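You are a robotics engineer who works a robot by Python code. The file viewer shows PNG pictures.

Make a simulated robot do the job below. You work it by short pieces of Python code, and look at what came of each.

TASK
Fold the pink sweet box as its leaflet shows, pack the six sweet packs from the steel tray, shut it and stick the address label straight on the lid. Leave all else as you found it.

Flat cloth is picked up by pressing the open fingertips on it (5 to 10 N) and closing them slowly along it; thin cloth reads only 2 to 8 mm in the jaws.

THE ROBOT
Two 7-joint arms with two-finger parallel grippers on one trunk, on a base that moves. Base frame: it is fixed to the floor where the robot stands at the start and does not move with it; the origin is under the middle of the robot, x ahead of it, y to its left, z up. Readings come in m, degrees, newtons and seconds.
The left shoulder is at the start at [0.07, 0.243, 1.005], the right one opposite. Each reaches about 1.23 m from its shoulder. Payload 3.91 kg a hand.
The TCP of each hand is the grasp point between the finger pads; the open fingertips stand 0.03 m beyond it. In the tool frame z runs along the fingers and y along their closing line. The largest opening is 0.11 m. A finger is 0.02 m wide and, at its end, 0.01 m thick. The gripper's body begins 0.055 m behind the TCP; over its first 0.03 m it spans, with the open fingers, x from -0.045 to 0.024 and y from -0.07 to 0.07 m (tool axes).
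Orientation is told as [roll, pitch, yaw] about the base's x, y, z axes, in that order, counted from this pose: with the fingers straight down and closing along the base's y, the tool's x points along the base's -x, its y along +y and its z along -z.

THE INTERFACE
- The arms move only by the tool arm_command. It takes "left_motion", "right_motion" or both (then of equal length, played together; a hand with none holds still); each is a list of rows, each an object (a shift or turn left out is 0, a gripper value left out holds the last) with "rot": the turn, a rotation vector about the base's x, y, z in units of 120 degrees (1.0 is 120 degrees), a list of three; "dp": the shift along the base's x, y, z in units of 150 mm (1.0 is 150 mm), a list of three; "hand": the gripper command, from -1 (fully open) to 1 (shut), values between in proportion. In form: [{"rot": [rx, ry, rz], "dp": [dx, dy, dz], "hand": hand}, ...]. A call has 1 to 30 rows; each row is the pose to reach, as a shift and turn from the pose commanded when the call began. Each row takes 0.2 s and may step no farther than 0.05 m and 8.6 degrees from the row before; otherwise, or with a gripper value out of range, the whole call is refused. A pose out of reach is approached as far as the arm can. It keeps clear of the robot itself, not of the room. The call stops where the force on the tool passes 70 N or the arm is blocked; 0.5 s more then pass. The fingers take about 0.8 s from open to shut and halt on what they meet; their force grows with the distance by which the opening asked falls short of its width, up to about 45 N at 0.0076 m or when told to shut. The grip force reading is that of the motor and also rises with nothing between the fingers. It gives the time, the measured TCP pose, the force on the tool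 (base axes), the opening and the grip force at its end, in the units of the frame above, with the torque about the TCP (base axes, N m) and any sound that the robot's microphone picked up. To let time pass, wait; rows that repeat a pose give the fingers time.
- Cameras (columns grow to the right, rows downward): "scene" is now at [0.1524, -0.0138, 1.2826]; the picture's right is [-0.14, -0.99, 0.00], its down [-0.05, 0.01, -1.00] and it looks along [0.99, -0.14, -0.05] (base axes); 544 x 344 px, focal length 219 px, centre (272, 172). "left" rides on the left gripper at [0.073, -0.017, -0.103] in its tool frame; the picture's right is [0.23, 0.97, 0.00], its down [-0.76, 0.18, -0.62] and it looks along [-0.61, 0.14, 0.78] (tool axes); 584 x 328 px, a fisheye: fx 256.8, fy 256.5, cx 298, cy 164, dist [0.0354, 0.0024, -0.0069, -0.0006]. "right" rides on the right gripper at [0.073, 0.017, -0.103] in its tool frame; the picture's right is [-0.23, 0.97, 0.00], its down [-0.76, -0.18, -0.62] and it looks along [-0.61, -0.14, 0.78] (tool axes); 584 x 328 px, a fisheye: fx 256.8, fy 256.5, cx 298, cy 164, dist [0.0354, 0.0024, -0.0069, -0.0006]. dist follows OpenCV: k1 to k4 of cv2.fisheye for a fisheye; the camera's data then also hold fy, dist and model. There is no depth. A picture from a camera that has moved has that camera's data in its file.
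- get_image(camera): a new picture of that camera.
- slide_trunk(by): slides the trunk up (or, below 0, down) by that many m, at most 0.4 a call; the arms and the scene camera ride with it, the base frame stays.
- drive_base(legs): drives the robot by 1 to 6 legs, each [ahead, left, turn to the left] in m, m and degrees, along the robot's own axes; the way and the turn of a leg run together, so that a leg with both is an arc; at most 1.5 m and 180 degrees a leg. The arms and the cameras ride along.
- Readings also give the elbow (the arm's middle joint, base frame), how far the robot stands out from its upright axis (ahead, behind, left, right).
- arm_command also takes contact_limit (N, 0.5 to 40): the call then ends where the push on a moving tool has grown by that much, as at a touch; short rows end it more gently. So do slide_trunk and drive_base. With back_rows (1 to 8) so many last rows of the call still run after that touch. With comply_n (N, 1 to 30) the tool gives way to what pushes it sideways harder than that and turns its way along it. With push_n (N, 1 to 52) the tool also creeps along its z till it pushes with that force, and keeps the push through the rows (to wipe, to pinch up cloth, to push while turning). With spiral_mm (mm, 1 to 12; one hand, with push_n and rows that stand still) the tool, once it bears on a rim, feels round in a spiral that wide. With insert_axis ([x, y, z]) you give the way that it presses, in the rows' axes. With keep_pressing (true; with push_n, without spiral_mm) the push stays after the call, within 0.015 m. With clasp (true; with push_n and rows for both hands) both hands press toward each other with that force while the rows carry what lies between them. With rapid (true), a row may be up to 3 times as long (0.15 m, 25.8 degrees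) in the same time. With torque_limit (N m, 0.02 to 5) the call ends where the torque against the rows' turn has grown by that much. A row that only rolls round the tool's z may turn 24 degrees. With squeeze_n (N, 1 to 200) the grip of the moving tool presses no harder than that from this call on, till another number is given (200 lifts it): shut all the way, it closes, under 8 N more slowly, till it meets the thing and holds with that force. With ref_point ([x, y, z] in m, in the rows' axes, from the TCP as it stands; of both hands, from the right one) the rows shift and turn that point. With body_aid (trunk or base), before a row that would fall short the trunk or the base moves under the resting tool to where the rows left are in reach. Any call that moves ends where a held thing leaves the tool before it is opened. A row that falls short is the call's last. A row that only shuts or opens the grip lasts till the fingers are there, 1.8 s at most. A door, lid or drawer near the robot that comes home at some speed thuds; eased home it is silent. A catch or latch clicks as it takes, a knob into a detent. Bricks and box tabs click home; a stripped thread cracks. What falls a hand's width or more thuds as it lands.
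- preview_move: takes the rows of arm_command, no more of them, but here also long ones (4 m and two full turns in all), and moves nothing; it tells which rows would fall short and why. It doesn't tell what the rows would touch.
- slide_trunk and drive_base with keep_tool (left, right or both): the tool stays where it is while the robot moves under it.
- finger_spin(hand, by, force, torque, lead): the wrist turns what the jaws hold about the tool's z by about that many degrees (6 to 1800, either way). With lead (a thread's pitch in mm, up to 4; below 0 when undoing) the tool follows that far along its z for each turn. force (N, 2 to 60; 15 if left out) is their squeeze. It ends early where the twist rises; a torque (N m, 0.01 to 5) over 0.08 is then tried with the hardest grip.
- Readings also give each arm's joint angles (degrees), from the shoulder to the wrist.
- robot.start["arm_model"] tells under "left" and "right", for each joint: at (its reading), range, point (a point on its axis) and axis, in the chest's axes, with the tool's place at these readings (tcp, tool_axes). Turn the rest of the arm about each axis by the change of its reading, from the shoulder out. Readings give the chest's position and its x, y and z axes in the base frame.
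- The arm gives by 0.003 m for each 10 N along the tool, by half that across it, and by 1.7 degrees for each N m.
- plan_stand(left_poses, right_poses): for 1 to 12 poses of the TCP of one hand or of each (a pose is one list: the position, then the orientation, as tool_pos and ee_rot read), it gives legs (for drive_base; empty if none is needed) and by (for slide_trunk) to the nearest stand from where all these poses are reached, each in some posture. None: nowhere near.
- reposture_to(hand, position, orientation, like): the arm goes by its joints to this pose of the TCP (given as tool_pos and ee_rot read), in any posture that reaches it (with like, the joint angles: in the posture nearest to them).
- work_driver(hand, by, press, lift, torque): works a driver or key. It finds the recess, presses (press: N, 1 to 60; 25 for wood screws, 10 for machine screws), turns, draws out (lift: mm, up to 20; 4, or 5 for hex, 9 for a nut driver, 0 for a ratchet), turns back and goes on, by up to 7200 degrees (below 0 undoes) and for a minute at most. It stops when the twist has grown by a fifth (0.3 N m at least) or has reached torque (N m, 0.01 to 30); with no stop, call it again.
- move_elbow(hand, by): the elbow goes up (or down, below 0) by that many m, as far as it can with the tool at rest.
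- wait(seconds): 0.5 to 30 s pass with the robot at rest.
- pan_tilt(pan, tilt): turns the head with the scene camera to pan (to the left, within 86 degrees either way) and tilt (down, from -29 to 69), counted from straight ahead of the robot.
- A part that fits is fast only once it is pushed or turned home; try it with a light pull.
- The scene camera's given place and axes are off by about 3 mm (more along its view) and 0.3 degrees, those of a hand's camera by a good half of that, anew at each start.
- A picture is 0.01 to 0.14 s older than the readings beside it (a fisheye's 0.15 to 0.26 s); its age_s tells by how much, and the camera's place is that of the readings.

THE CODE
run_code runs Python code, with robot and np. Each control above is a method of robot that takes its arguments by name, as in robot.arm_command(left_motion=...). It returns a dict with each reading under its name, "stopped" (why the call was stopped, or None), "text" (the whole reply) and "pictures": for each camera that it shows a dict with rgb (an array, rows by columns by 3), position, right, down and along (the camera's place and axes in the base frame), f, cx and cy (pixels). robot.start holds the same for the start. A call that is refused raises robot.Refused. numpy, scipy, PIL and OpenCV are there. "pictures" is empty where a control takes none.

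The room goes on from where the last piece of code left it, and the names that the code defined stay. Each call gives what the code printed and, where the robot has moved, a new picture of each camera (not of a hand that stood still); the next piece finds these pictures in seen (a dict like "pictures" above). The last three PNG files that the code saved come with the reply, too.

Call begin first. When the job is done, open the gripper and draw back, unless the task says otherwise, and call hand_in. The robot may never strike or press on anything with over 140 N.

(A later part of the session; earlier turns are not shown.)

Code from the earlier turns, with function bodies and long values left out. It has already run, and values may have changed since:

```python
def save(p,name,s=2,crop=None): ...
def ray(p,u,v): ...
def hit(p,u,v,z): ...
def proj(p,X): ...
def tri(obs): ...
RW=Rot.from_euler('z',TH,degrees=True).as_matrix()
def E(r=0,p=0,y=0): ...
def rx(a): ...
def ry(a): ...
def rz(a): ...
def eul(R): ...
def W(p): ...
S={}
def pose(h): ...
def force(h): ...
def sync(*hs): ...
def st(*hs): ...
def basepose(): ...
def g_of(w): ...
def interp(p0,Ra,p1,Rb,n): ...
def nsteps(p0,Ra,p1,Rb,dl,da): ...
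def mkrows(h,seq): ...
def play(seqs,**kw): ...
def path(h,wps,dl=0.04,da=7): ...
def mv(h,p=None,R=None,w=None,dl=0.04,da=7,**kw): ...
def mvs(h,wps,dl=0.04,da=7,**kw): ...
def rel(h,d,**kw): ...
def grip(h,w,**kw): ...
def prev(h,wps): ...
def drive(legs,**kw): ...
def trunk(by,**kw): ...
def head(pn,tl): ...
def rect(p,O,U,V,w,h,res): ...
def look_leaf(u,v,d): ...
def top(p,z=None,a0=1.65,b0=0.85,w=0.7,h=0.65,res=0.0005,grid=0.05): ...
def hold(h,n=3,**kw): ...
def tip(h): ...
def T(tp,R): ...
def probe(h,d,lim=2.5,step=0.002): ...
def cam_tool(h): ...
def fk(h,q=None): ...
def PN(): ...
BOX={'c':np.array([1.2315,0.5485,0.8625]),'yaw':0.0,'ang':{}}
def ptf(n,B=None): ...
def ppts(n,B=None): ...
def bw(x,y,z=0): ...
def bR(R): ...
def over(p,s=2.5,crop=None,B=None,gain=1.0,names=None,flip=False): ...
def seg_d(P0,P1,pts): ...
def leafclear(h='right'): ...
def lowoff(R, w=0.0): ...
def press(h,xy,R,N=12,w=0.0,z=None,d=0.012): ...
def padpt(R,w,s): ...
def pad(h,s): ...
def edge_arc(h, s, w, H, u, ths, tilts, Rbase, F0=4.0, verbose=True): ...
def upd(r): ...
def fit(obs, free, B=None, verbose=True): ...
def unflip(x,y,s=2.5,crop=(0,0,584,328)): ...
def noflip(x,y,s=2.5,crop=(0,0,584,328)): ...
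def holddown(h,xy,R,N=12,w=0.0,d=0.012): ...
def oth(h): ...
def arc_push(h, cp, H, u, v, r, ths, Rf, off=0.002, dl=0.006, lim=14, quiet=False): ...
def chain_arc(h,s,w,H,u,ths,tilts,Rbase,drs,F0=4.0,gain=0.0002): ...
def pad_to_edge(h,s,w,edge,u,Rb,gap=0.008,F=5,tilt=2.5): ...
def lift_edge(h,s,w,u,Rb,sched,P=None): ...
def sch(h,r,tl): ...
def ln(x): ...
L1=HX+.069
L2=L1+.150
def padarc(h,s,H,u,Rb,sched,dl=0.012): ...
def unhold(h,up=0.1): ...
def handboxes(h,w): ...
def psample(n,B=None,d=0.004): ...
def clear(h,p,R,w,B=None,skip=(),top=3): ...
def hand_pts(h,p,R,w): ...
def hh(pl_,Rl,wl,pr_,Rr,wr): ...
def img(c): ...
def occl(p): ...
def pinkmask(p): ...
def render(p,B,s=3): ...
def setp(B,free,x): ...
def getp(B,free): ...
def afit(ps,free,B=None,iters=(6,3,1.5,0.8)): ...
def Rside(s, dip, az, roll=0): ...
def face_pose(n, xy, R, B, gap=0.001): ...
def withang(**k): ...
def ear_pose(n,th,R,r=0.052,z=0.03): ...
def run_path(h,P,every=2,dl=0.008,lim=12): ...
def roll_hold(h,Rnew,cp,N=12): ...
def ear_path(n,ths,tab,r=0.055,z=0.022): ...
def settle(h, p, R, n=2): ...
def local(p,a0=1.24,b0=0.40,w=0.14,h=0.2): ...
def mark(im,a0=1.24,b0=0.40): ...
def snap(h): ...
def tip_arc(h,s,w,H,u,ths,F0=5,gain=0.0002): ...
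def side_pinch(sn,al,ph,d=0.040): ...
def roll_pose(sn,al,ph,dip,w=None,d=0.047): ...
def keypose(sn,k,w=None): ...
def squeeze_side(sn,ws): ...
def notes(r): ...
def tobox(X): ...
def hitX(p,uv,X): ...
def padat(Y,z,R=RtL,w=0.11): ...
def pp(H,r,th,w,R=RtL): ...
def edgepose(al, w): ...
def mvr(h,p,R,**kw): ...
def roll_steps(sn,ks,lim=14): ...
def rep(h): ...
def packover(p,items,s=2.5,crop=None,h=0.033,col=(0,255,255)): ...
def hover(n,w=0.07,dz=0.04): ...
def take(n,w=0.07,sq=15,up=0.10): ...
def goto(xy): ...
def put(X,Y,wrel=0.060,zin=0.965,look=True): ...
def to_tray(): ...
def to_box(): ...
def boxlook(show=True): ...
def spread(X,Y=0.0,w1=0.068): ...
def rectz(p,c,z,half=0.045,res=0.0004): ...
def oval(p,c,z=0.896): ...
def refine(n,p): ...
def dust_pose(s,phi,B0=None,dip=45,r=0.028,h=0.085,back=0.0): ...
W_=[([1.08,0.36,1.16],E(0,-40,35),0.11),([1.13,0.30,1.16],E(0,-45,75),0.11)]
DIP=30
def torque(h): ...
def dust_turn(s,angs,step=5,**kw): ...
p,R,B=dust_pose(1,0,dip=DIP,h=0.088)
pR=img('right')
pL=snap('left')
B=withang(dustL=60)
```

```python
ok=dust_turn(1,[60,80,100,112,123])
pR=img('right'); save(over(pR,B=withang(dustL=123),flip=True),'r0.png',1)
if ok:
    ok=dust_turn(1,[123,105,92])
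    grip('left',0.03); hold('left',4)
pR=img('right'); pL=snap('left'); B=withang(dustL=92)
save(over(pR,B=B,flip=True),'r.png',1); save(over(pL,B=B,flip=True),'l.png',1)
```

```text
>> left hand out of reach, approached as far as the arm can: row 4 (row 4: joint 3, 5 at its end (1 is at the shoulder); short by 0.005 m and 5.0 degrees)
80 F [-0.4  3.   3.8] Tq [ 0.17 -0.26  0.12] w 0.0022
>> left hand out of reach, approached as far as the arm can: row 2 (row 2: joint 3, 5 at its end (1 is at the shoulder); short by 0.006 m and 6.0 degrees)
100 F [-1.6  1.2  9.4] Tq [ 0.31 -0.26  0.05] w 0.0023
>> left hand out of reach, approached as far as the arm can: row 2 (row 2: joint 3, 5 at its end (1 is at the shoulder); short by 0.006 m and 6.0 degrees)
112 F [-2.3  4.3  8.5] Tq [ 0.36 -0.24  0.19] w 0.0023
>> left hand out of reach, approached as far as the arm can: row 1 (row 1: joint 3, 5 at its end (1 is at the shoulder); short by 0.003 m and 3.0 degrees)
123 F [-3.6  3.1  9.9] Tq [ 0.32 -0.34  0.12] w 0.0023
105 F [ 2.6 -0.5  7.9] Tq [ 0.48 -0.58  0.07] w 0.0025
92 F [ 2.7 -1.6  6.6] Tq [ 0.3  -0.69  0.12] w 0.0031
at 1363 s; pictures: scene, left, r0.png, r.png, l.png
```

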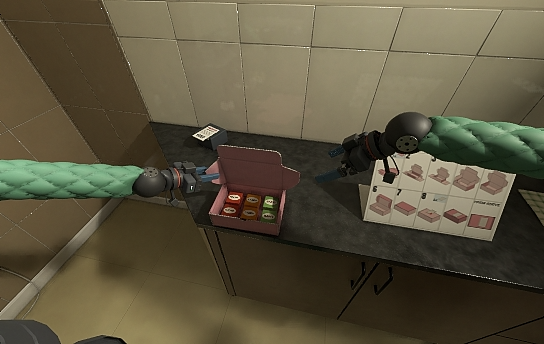

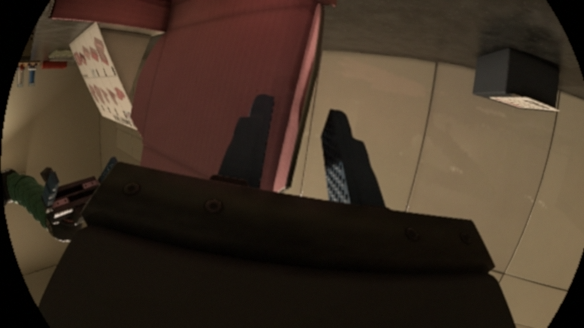

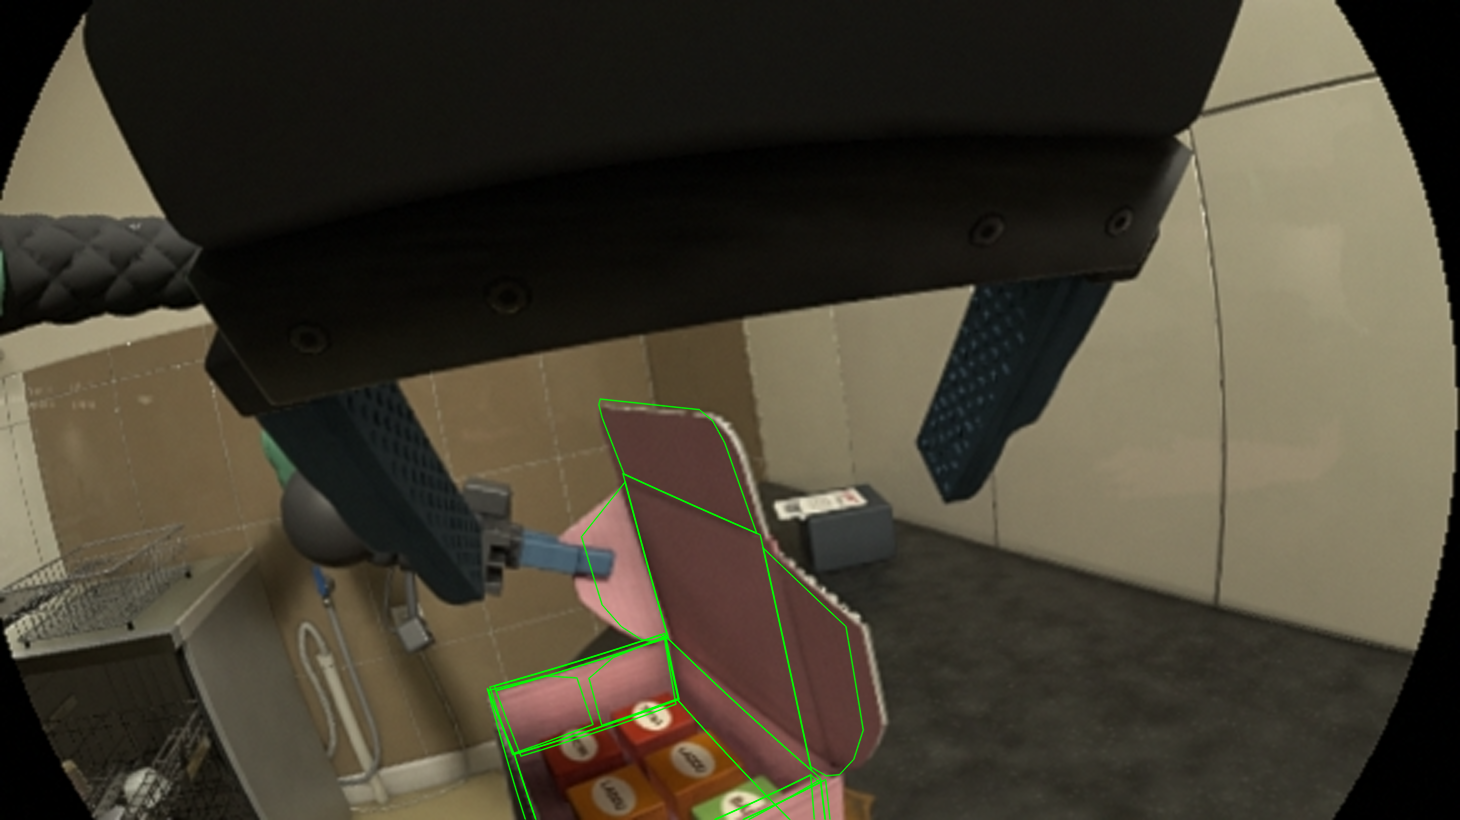

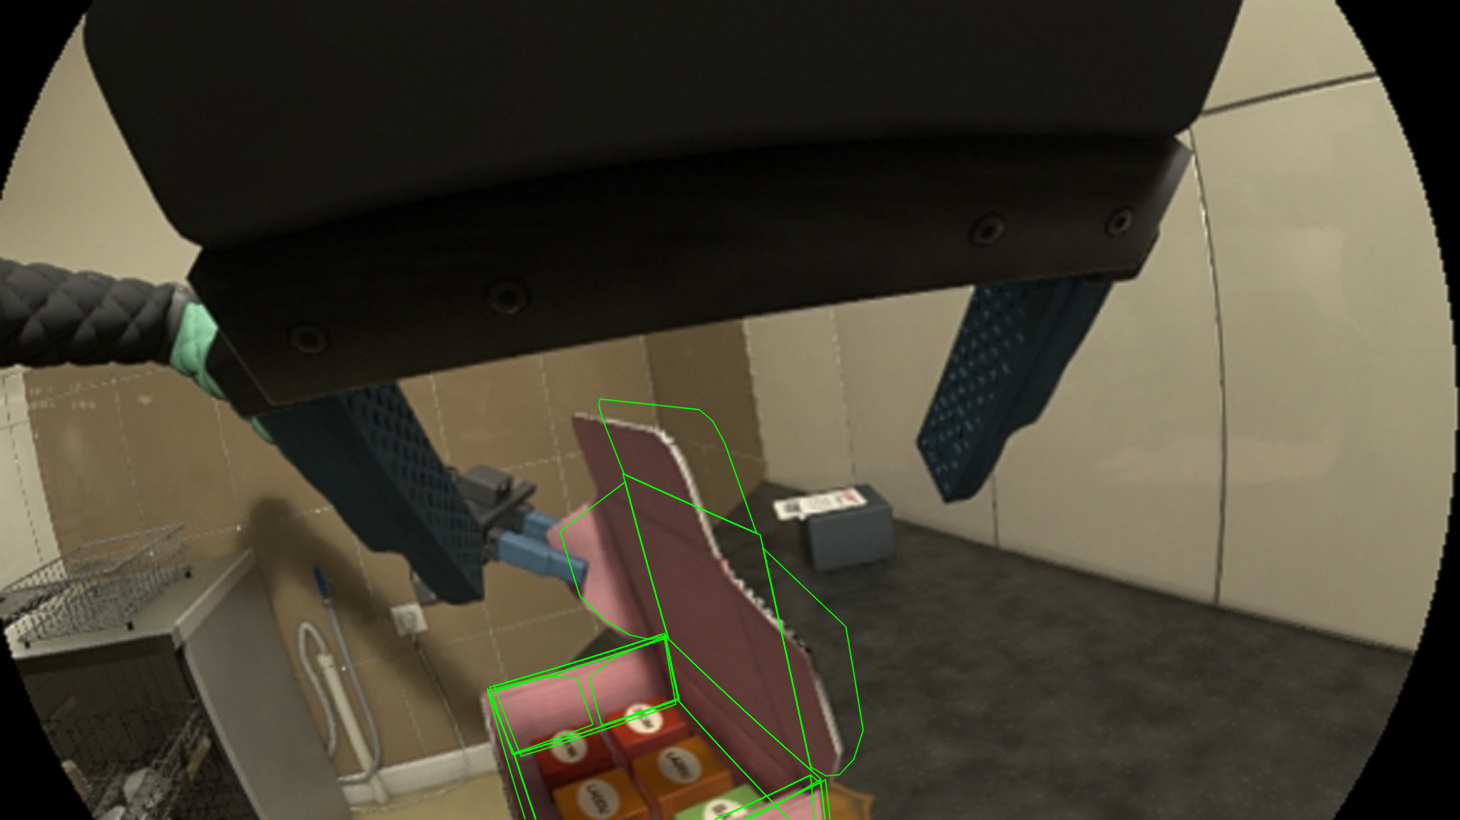

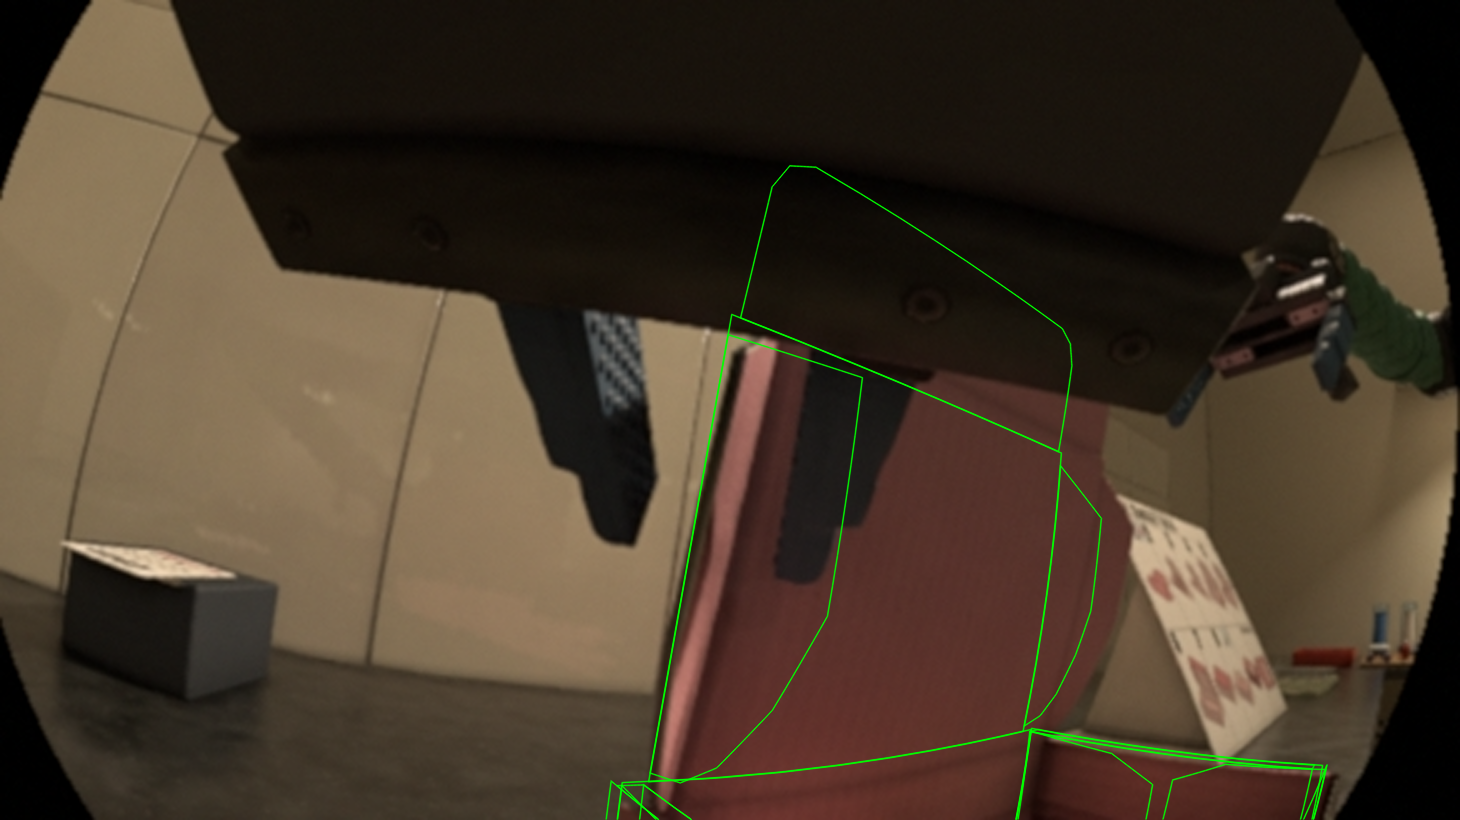

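```python
sync('left'); st()
print(S['left_elbow'],S['right_elbow'],S['chest position'])
p,R=pose('left')
mv('left',p-0.08*R[:,2],R,dl=0.015)
p,R=pose('left')
mv('left',p+[-0.02,0.02,0.10],E(0,-35,-45),0.11)
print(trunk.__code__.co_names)
trunk(-0.2,keep_tool='both'); sync('left'); sync('right'); st()
print(RW.T@np.array(S['left_elbow']),RW.T@np.array(S['right_elbow']),S['chest position'],leafclear('right'))
pR=snap('right'); pL=snap('left')
B=withang(dustL=62,lid=14)
save(over(pR,B=B,flip=True),'r.png',1); save(over(pL,B=B,flip=True),'l.png',1)
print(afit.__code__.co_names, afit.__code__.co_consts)
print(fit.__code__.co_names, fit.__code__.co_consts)
```

```text
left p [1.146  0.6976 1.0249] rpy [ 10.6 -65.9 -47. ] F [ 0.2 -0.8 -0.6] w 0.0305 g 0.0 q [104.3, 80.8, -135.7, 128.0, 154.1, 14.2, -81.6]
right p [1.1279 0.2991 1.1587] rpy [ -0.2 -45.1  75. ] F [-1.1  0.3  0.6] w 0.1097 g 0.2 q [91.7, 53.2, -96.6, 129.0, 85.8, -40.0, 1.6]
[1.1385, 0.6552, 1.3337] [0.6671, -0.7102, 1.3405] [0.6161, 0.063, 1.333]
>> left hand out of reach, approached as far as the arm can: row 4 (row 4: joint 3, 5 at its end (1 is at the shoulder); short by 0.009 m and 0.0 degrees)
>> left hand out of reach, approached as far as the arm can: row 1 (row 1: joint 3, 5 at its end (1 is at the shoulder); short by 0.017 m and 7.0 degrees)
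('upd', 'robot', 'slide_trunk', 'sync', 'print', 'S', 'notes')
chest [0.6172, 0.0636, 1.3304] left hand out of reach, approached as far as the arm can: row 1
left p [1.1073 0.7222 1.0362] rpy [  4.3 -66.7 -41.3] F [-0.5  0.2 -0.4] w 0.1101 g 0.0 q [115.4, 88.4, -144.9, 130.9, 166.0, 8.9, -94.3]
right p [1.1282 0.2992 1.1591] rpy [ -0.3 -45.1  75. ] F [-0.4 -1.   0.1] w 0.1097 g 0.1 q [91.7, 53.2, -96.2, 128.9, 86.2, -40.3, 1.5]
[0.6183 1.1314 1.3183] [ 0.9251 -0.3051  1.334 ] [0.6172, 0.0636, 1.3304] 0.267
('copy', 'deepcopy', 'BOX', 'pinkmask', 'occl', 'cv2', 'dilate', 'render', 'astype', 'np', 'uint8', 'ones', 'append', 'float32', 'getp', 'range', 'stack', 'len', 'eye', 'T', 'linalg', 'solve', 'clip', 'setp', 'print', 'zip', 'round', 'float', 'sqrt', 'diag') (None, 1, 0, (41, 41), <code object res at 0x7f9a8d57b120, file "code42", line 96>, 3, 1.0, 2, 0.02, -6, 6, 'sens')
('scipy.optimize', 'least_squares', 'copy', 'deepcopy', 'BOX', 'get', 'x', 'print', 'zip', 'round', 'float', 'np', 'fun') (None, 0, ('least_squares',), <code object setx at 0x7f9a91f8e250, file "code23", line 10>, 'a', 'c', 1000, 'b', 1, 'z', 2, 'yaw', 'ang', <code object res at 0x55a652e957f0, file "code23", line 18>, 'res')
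at 1369 s; pictures: scene, left, r.png, l.png
```

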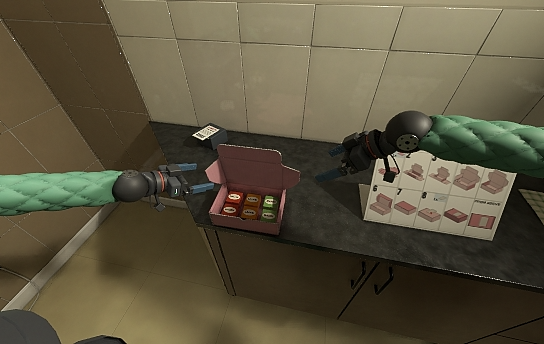

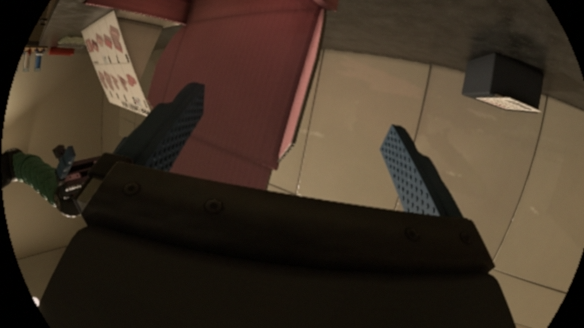

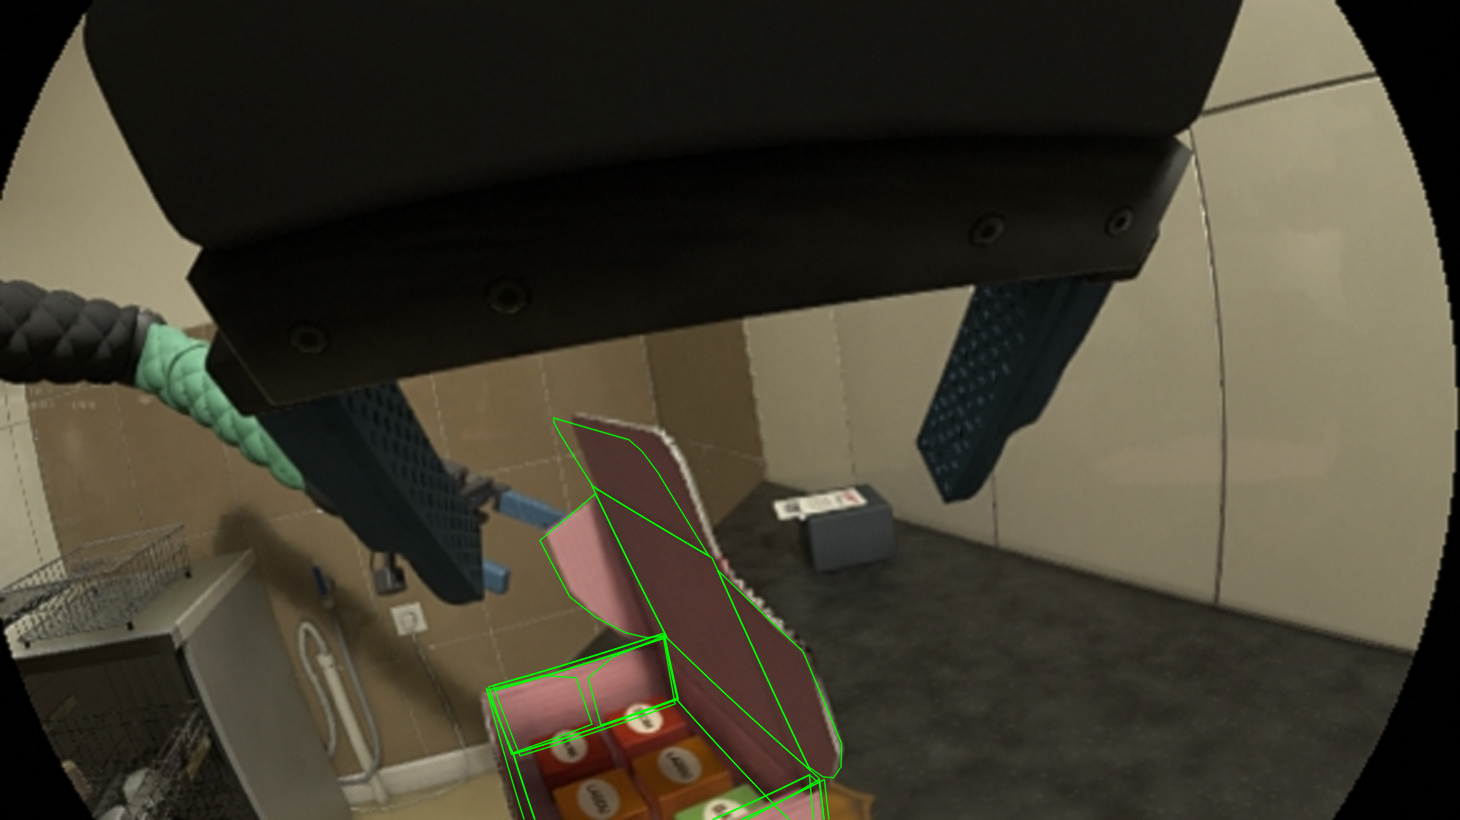

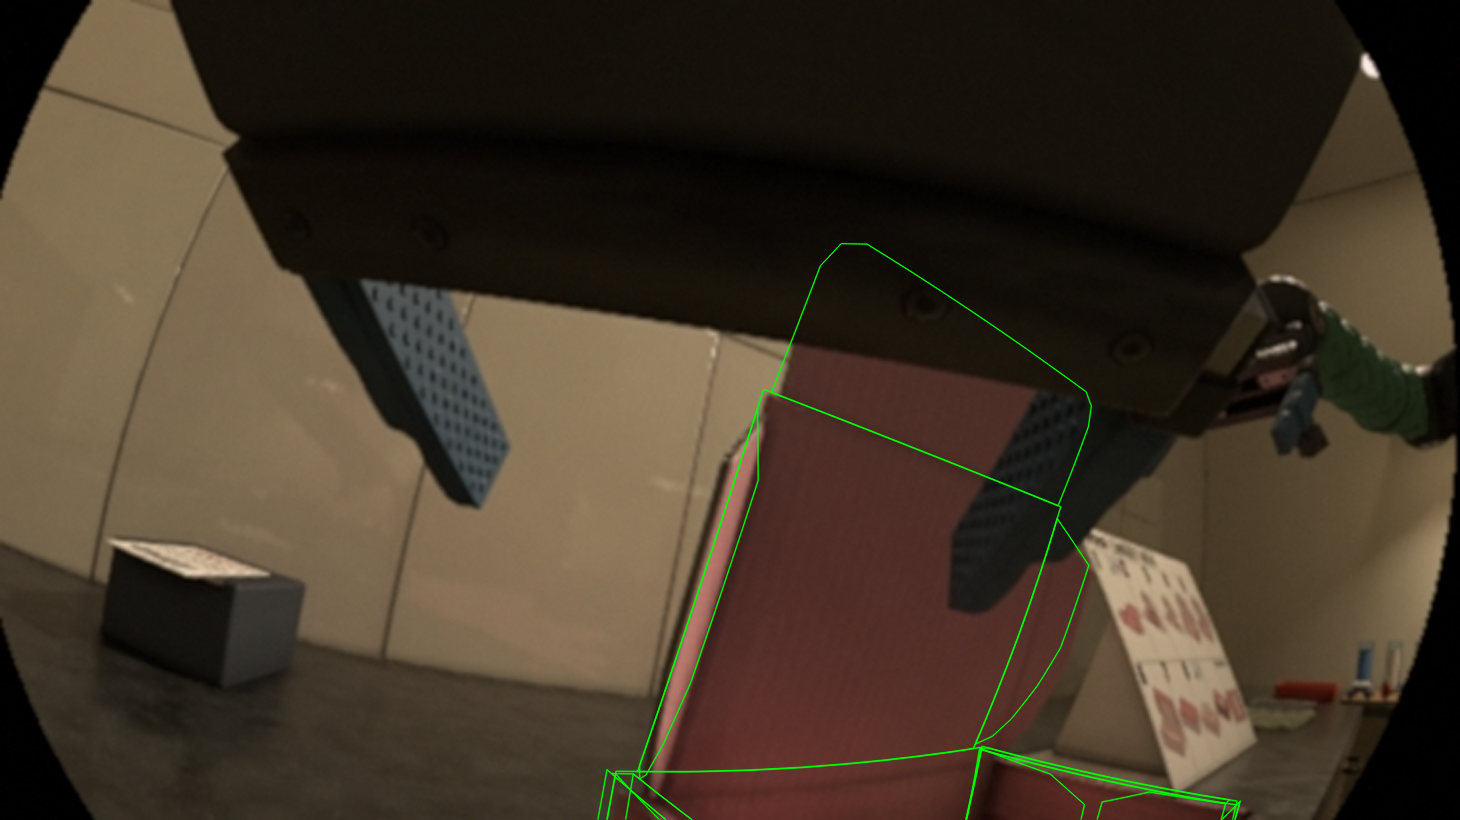

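```python
from scipy.spatial.transform import Rotation as Rot
def fkq(h,q,dz=0.0):
    M=robot.start['arm_model'][h]; Rr=np.eye(3); t=np.zeros(3); pts=[]; axs=[]
    for i in range(7):
        ax=np.array(M['axis'][i]); pt=np.array(M['point'][i])
        pts.append(Rr@pt+t); axs.append(Rr@ax)
        Ri=Rot.from_rotvec(ax/np.linalg.norm(ax)*np.radians(q[i]-M['at'][i])).as_matrix()
        t=t+Rr@(pt-Ri@pt); Rr=Rr@Ri
    C=np.array(S['chest axes']).T; c=np.array(S['chest position'])+[0,0,dz]
    f=lambda v: RW.T@(C@v+c)
    return f(Rr@np.array(M['tcp'])+t), RW.T@C@Rr@np.array(M['tool_axes']).T, np.array([f(v) for v in pts]), np.array([RW.T@C@v for v in axs])
q0=np.array(S['left_joint angles'])
p,R,pts,axs=fkq('left',q0); print(p,eul(R),pose('left')[0],eul(pose('left')[1]))
B=withang(dustL=56,lid=13,tuck=0)
q1=np.array([113.7,103.5,-105,130.1,135,-60,-70])
for t in np.linspace(0,1,9):
    p,R,pts,_=fkq('left',q0+(q1-q0)*t); print(round(t,2),p,eul(R),clear('left',p,R,0.11,B,top=1))
```

```text
[1.102  0.7231 1.0446] [  4.977  -67.1608 -41.8733] [1.1071 0.7222 1.0362] [  4.3 -66.7 -41.3]
0.0 [1.102  0.7231 1.0446] [  4.977  -67.1608 -41.8733] [(55, 'tip+1', 'dustL')]
0.12 [1.1031 0.7135 1.0878] [  7.0188 -71.6995 -50.3744] [(54, 'tip+1', 'dustL')]
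0.25 [1.0978 0.7087 1.1275] [ 13.4335 -74.4307 -63.1262] [(59, 'tip+1', 'tuck')]
0.38 [1.0871 0.7088 1.1628] [ 22.4684 -74.9845 -78.2432] [(65, 'tip+1', 'tuck')]
0.5 [1.0726 0.7136 1.193 ] [ 29.5823 -73.4114 -91.0348] [(84, 'tip+1', 'tuck')]
0.62 [1.0553 0.7231 1.2181] [ 32.289  -70.1981 -98.8613] [(110, 'tip+1', 'tuck')]
0.75 [1.0363 0.7374 1.2386] [  31.3376  -65.8168 -102.3232] [(138, 'tip+1', 'tuck')]
0.88 [1.0161 0.7564 1.2554] [  28.2854  -60.548  -102.8418] [(167, 'tip+1', 'tuck')]
1.0 [0.9952 0.7799 1.2695] [  24.3179  -54.5527 -101.4806] [(198, 'tip+1', 'tuck')]
at 1369 s; pictures: none, as the robot has not moved
```

```python
sync('left')
pc,Rc=pose('left'); p0,R0,_,_=fkq('left',q0)
W_=[]
for t in np.linspace(0,1,17)[1:]:
    p,R,_,_=fkq('left',q0+(q1-q0)*t); W_.append((p+(pc-p0),R@R0.T@Rc,None))
prev('left',W_); mvs('left',W_); sync('left'); st()
if S['left_joint angles'][5]<-20:
    mv('left',[1.03,0.80,1.18],E(0,-35,-50)); st()
    trunk(-0.25,keep_tool='both'); sync('left'); sync('right'); st()
    print(RW.T@np.array(S['left_elbow']),RW.T@np.array(S['right_elbow']),S['chest position'],leafclear('right'))
```

```text
every row is in reach
left p [1.0008 0.7782 1.2628] rpy [  23.9  -54.3 -101.5] F [ 0.6 -0.6 -0.5] w 0.1101 g 0.0 q [116.5, 103.8, -107.4, 130.3, 134.2, -60.5, -69.8]
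right p [1.1292 0.2993 1.1575] rpy [ -0.2 -45.1  75. ] F [0.6 0.2 0.7] w 0.1097 g 0.0 q [91.6, 53.2, -96.2, 128.7, 86.4, -40.2, 1.2]
left p [1.0296 0.7991 1.1789] rpy [  0.  -35.1 -49.9] F [-0.7 -0.8 -0.2] w 0.1101 g 0.0 q [104.9, 100.1, -101.5, 133.9, 100.4, -60.3, -18.3]
right p [1.1297 0.2993 1.1574] rpy [ -0.2 -45.2  75. ] F [ 0.3  0.5 -0.4] w 0.1097 g 0.1 q [92.0, 53.2, -96.0, 128.8, 86.8, -40.5, 1.2]
chest [0.6145, 0.0643, 1.0794] 
left p [1.028  0.7992 1.1788] rpy [  0.1 -34.8 -50. ] F [ 0.3  0.3 -0.4] w 0.1101 g 0.0 q [124.5, 91.3, -90.0, 125.6, 116.8, -83.2, -9.4]
right p [1.13   0.299  1.1584] rpy [ -0.2 -45.   75. ] F [-0.  -0.1  0.8] w 0.1097 g 0.0 q [107.4, 51.4, -83.6, 123.3, 110.3, -55.0, -0.6]
[0.5953 1.1321 1.0931] [ 0.9218 -0.2964  1.1942] [0.6145, 0.0643, 1.0794] 0.268
at 1380 s; pictures: scene, left
```

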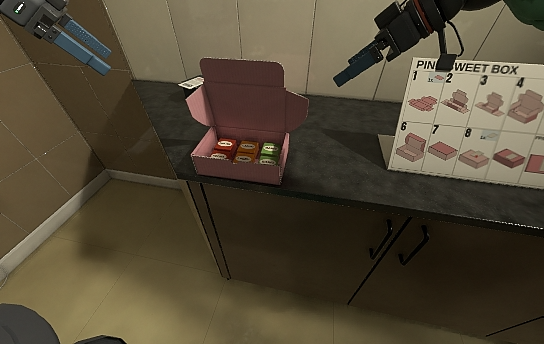

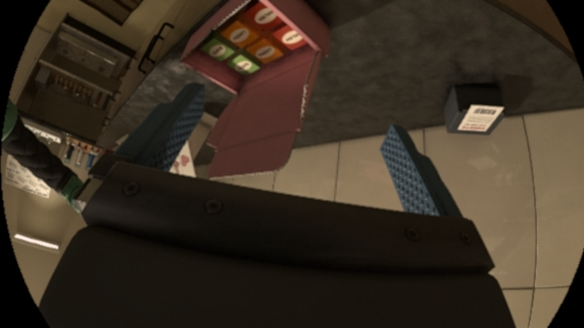

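```python
pR=snap('right'); pL=snap('left')
B=withang(dustL=56,lid=13,tuck=0)
B=afit([pR,pL],['a','b','yaw','lid','tuck','dustL','dustR'],B)
print(B)
save(over(pR,B=B,flip=True),'r.png',1); save(over(pL,B=B,flip=True),'l.png',1)
```

```text
{'a': 1124.6, 'b': 557.5, 'yaw': 1.9, 'lid': 9.1, 'tuck': 11.6, 'dustL': 56.0, 'dustR': 0.8} sens [1.7 1.  3.2 4.6 1.6 0.  0.7]
{'c': array([1.1246, 0.5575, 0.8617]), 'yaw': np.float64(1.8621585173182877), 'ang': {'front': 87, 'back': 90, 'lid': np.float64(9.067494634153467), 'tuck': np.float64(11.600374440909777), 'earBL': 90, 'earFL': 90, 'earBR': 90, 'earFR': 90, 'sideR': 90, 'spineR': 90, 'innerR': 90, 'sideL': 90, 'spineL': 90, 'innerL': 90, 'dustL': np.float64(56.0), 'dustR': np.float64(0.8493634340641871)}}
at 1382 s; pictures: scene, r.png, l.png
```

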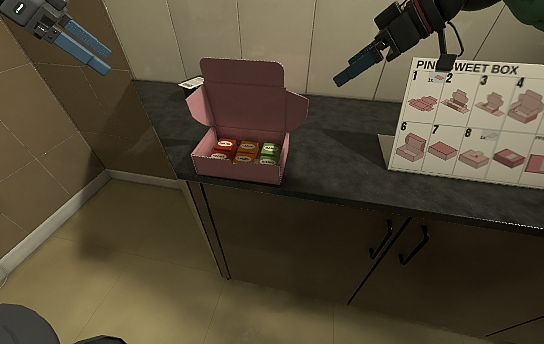

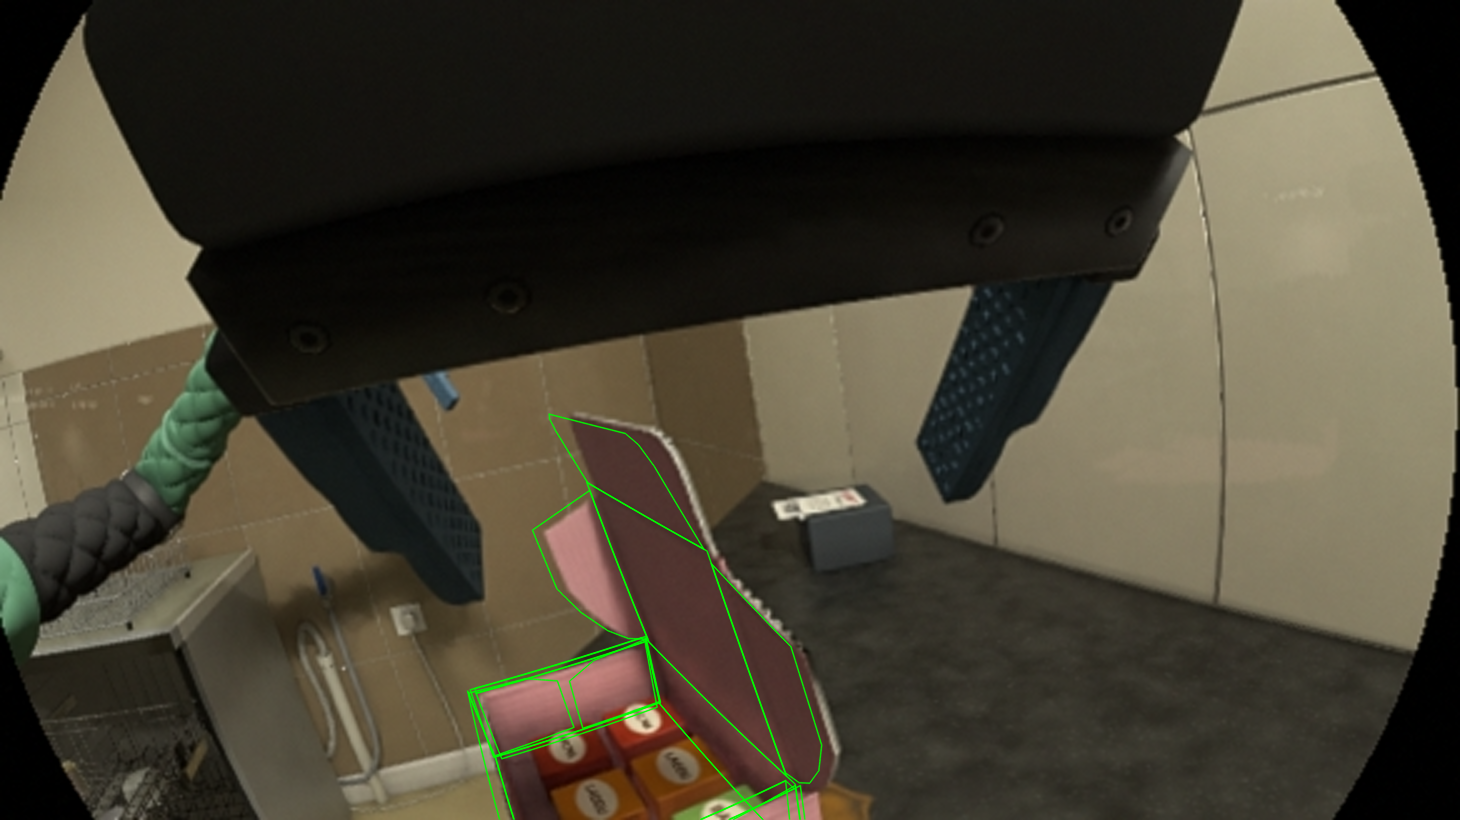

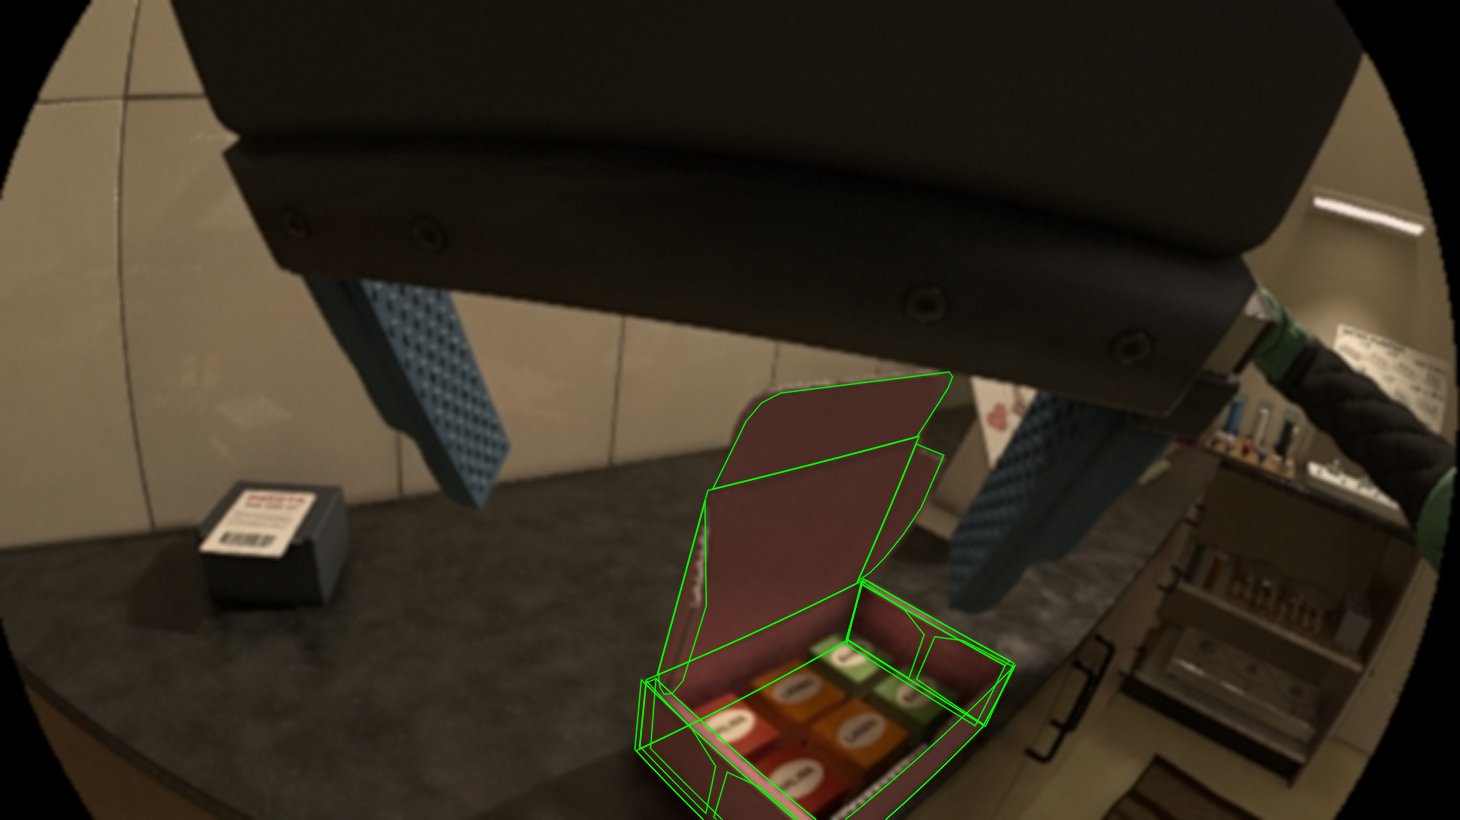

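```python
import copy
from scipy.optimize import least_squares
B0=dict(BOX,c=np.array([1.139,0.555,0.8617]),yaw=1.1)
def tob(X,B): return rz(-B['yaw'])@(np.array(X)-B['c'])
OV={k:tob([*v,0.896],B0) for k,v in dict(RB=(1.1735,0.6275),OB=(1.1745,0.5548),GB=(1.178,0.4838),RF=(1.1115,0.624),OF=(1.1145,0.5507),GF=(1.1135,0.480)).items()}
def mpt(key,B):
    if isinstance(key,str): return B['c']+rz(B['yaw'])@OV[key]
    n,xy=key; Rp,t=ptf(n,B); return Rp@np.array([xy[0],xy[1],0])+t
def uf(x,y,s=2.5): return np.array([583-((x+0.5)/s-0.5),327-((y+0.5)/s-0.5)])
def fit2(obs,free,B=None,prior=0.02):
    B=copy.deepcopy(B or BOX)
    def get(k): return {'a':B['c'][0]*1000,'b':B['c'][1]*1000,'yaw':B['yaw']}.get(k,B['ang'].get(k,0))
    x0=np.array([get(k) for k in free],float)
    def setx(x):
        for k,v in zip(free,x):
            if k=='a': B['c'][0]=v/1000
            elif k=='b': B['c'][1]=v/1000
            elif k=='yaw': B['yaw']=float(v)
            else: B['ang'][k]=float(v)
    def res(x):
        setx(x); return np.concatenate([np.array(proj(p,mpt(k,B))).ravel()-uv for p,k,uv in obs]+[prior*(x-x0)])
    r=least_squares(res,x0); res(r.x)
    print(dict(zip(free,r.x.round(1))),'res',np.round(r.fun[:2*len(obs)],1))
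    return B
K=dict(tcR=('lid',(L2,-0.1095)),tcL=('lid',(L2,0.1095)),dL1=('dustL',(0.2675,0.1705)),dL2=('dustL',(0.2115,0.1705)),dR1=('dustR',(0.2675,-0.1705)),dR2=('dustR',(0.2115,-0.1705)),
       tL=('tuck',(0.357,0.096)),tR=('tuck',(0.357,-0.096)),hL=('lid',(L1,0.1095)),hR=('lid',(L1,-0.1095)))
save(pR['rgb'][::-1,::-1].copy(),'r.png',5,crop=(170,140,370,328))
save(pL['rgb'][::-1,::-1].copy(),'l.png',5,crop=(235,135,425,328))
```

```text
at 1382 s; pictures: r.png, l.png
```

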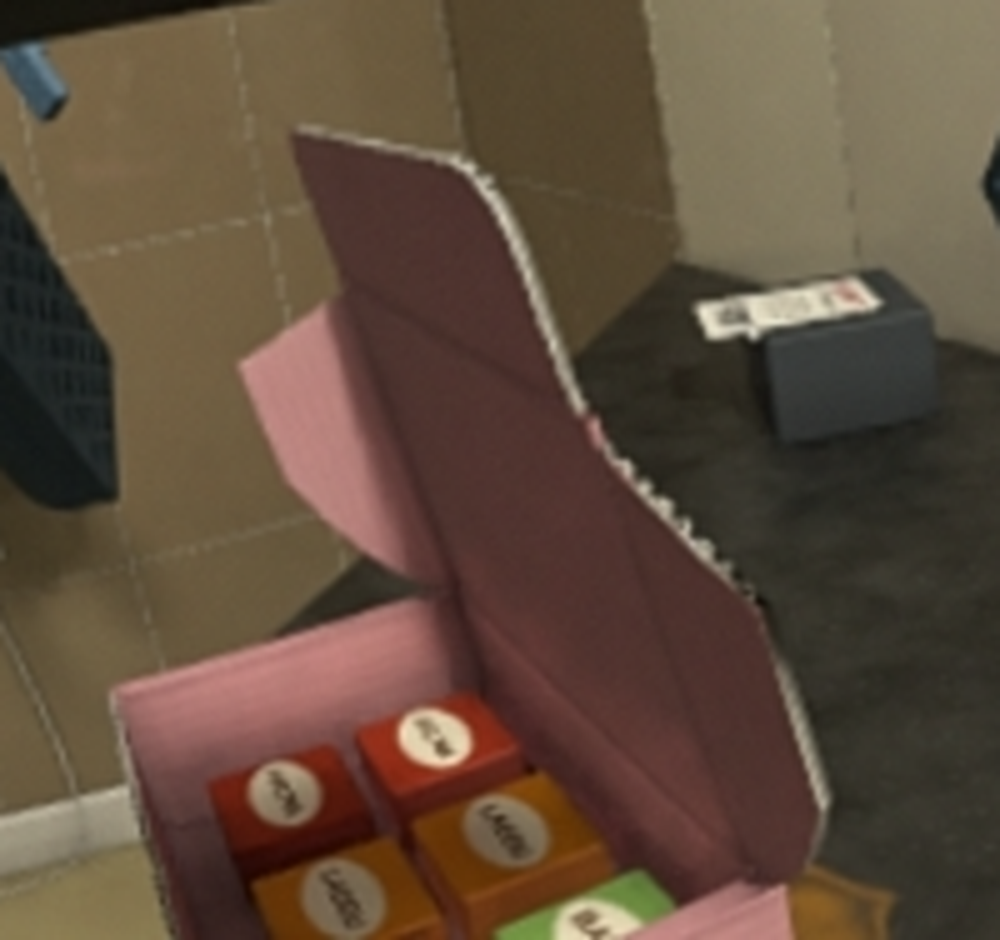

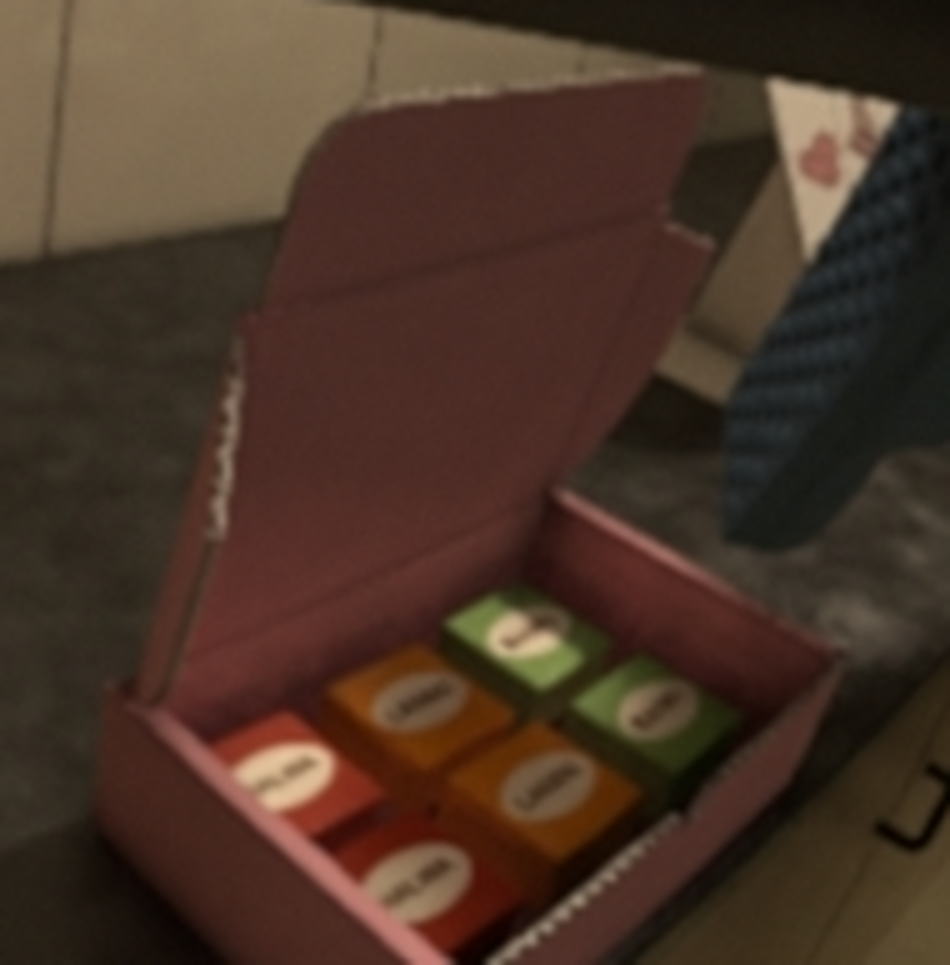

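```python
def ufc(x,y,s,crop): return np.array([583-((x+0.5)/s-0.5+crop[0]),327-((y+0.5)/s-0.5+crop[1])])
cr=(170,140); cl=(235,135)
obs=[(pR,'RB',ufc(435,738,5,cr)),(pR,'RF',ufc(285,793,5,cr)),(pR,'OB',ufc(507,830,5,cr)),(pR,'OF',ufc(343,898,5,cr)),
     (pR,K['tcR'],ufc(592,418,5,cr)),(pR,K['tcL'],ufc(342,288,5,cr)),(pR,K['dL1'],ufc(239,366,5,cr)),(pR,K['dL2'],ufc(286,476,5,cr)),(pR,K['dR1'],ufc(758,606,5,cr)),(pR,K['dR2'],ufc(826,800,5,cr)),
     (pR,K['tR'],ufc(478,178,5,cr)),(pR,K['tL'],ufc(293,131,5,cr)),(pR,K['hL'],ufc(455,590,5,cr)),(pR,K['hR'],ufc(745,872,5,cr)),
     (pL,'GB',ufc(528,632,5,cl)),(pL,'GF',ufc(657,708,5,cl)),(pL,'OB',ufc(420,701,5,cl)),(pL,'OF',ufc(546,784,5,cl)),(pL,'RF',ufc(416,882,5,cl)),
     (pL,K['tcL'],ufc(245,317,5,cl)),(pL,K['tcR'],ufc(668,208,5,cl)),(pL,K['dL1'],ufc(214,535,5,cl)),(pL,K['dR1'],ufc(714,245,5,cl)),(pL,K['tL'],ufc(335,122,5,cl)),(pL,K['hL'],ufc(140,682,5,cl)),(pL,K['hR'],ufc(552,487,5,cl))]
B=fit2(obs,['a','b','yaw','back','lid','tuck','dustL','dustR'],withang(dustL=56,lid=10,tuck=0))
save(over(pR,B=B,flip=True),'r.png',1); save(over(pL,B=B,flip=True),'l.png',1)
```

```text
{'a': np.float64(1131.1), 'b': np.float64(552.3), 'yaw': np.float64(1.6), 'back': np.float64(91.4), 'lid': np.float64(9.1), 'tuck': np.float64(-1.3), 'dustL': np.float64(48.5), 'dustR': np.float64(-0.2)} res [ 2.1  2.7  1.4  3.1  2.7  2.6  1.7  3.4  3.2  1.5  2.2  4.   1.4  1.6  0.5  0.4  0.5  0.8  1.   0.7  1.6  3.8  1.7  2.  -1.8  0.9 -0.3  3.  -1.5  3.  -0.8
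  3.1 -1.6  3.4 -1.2  3.5 -0.9  4.  -1.7  2.8 -0.4  2.1 -0.4  1.5 -0.3  2.3 -2.5  5.2 -0.9  4.1  2.5  0.5]
at 1382 s; pictures: r.png, l.png
```

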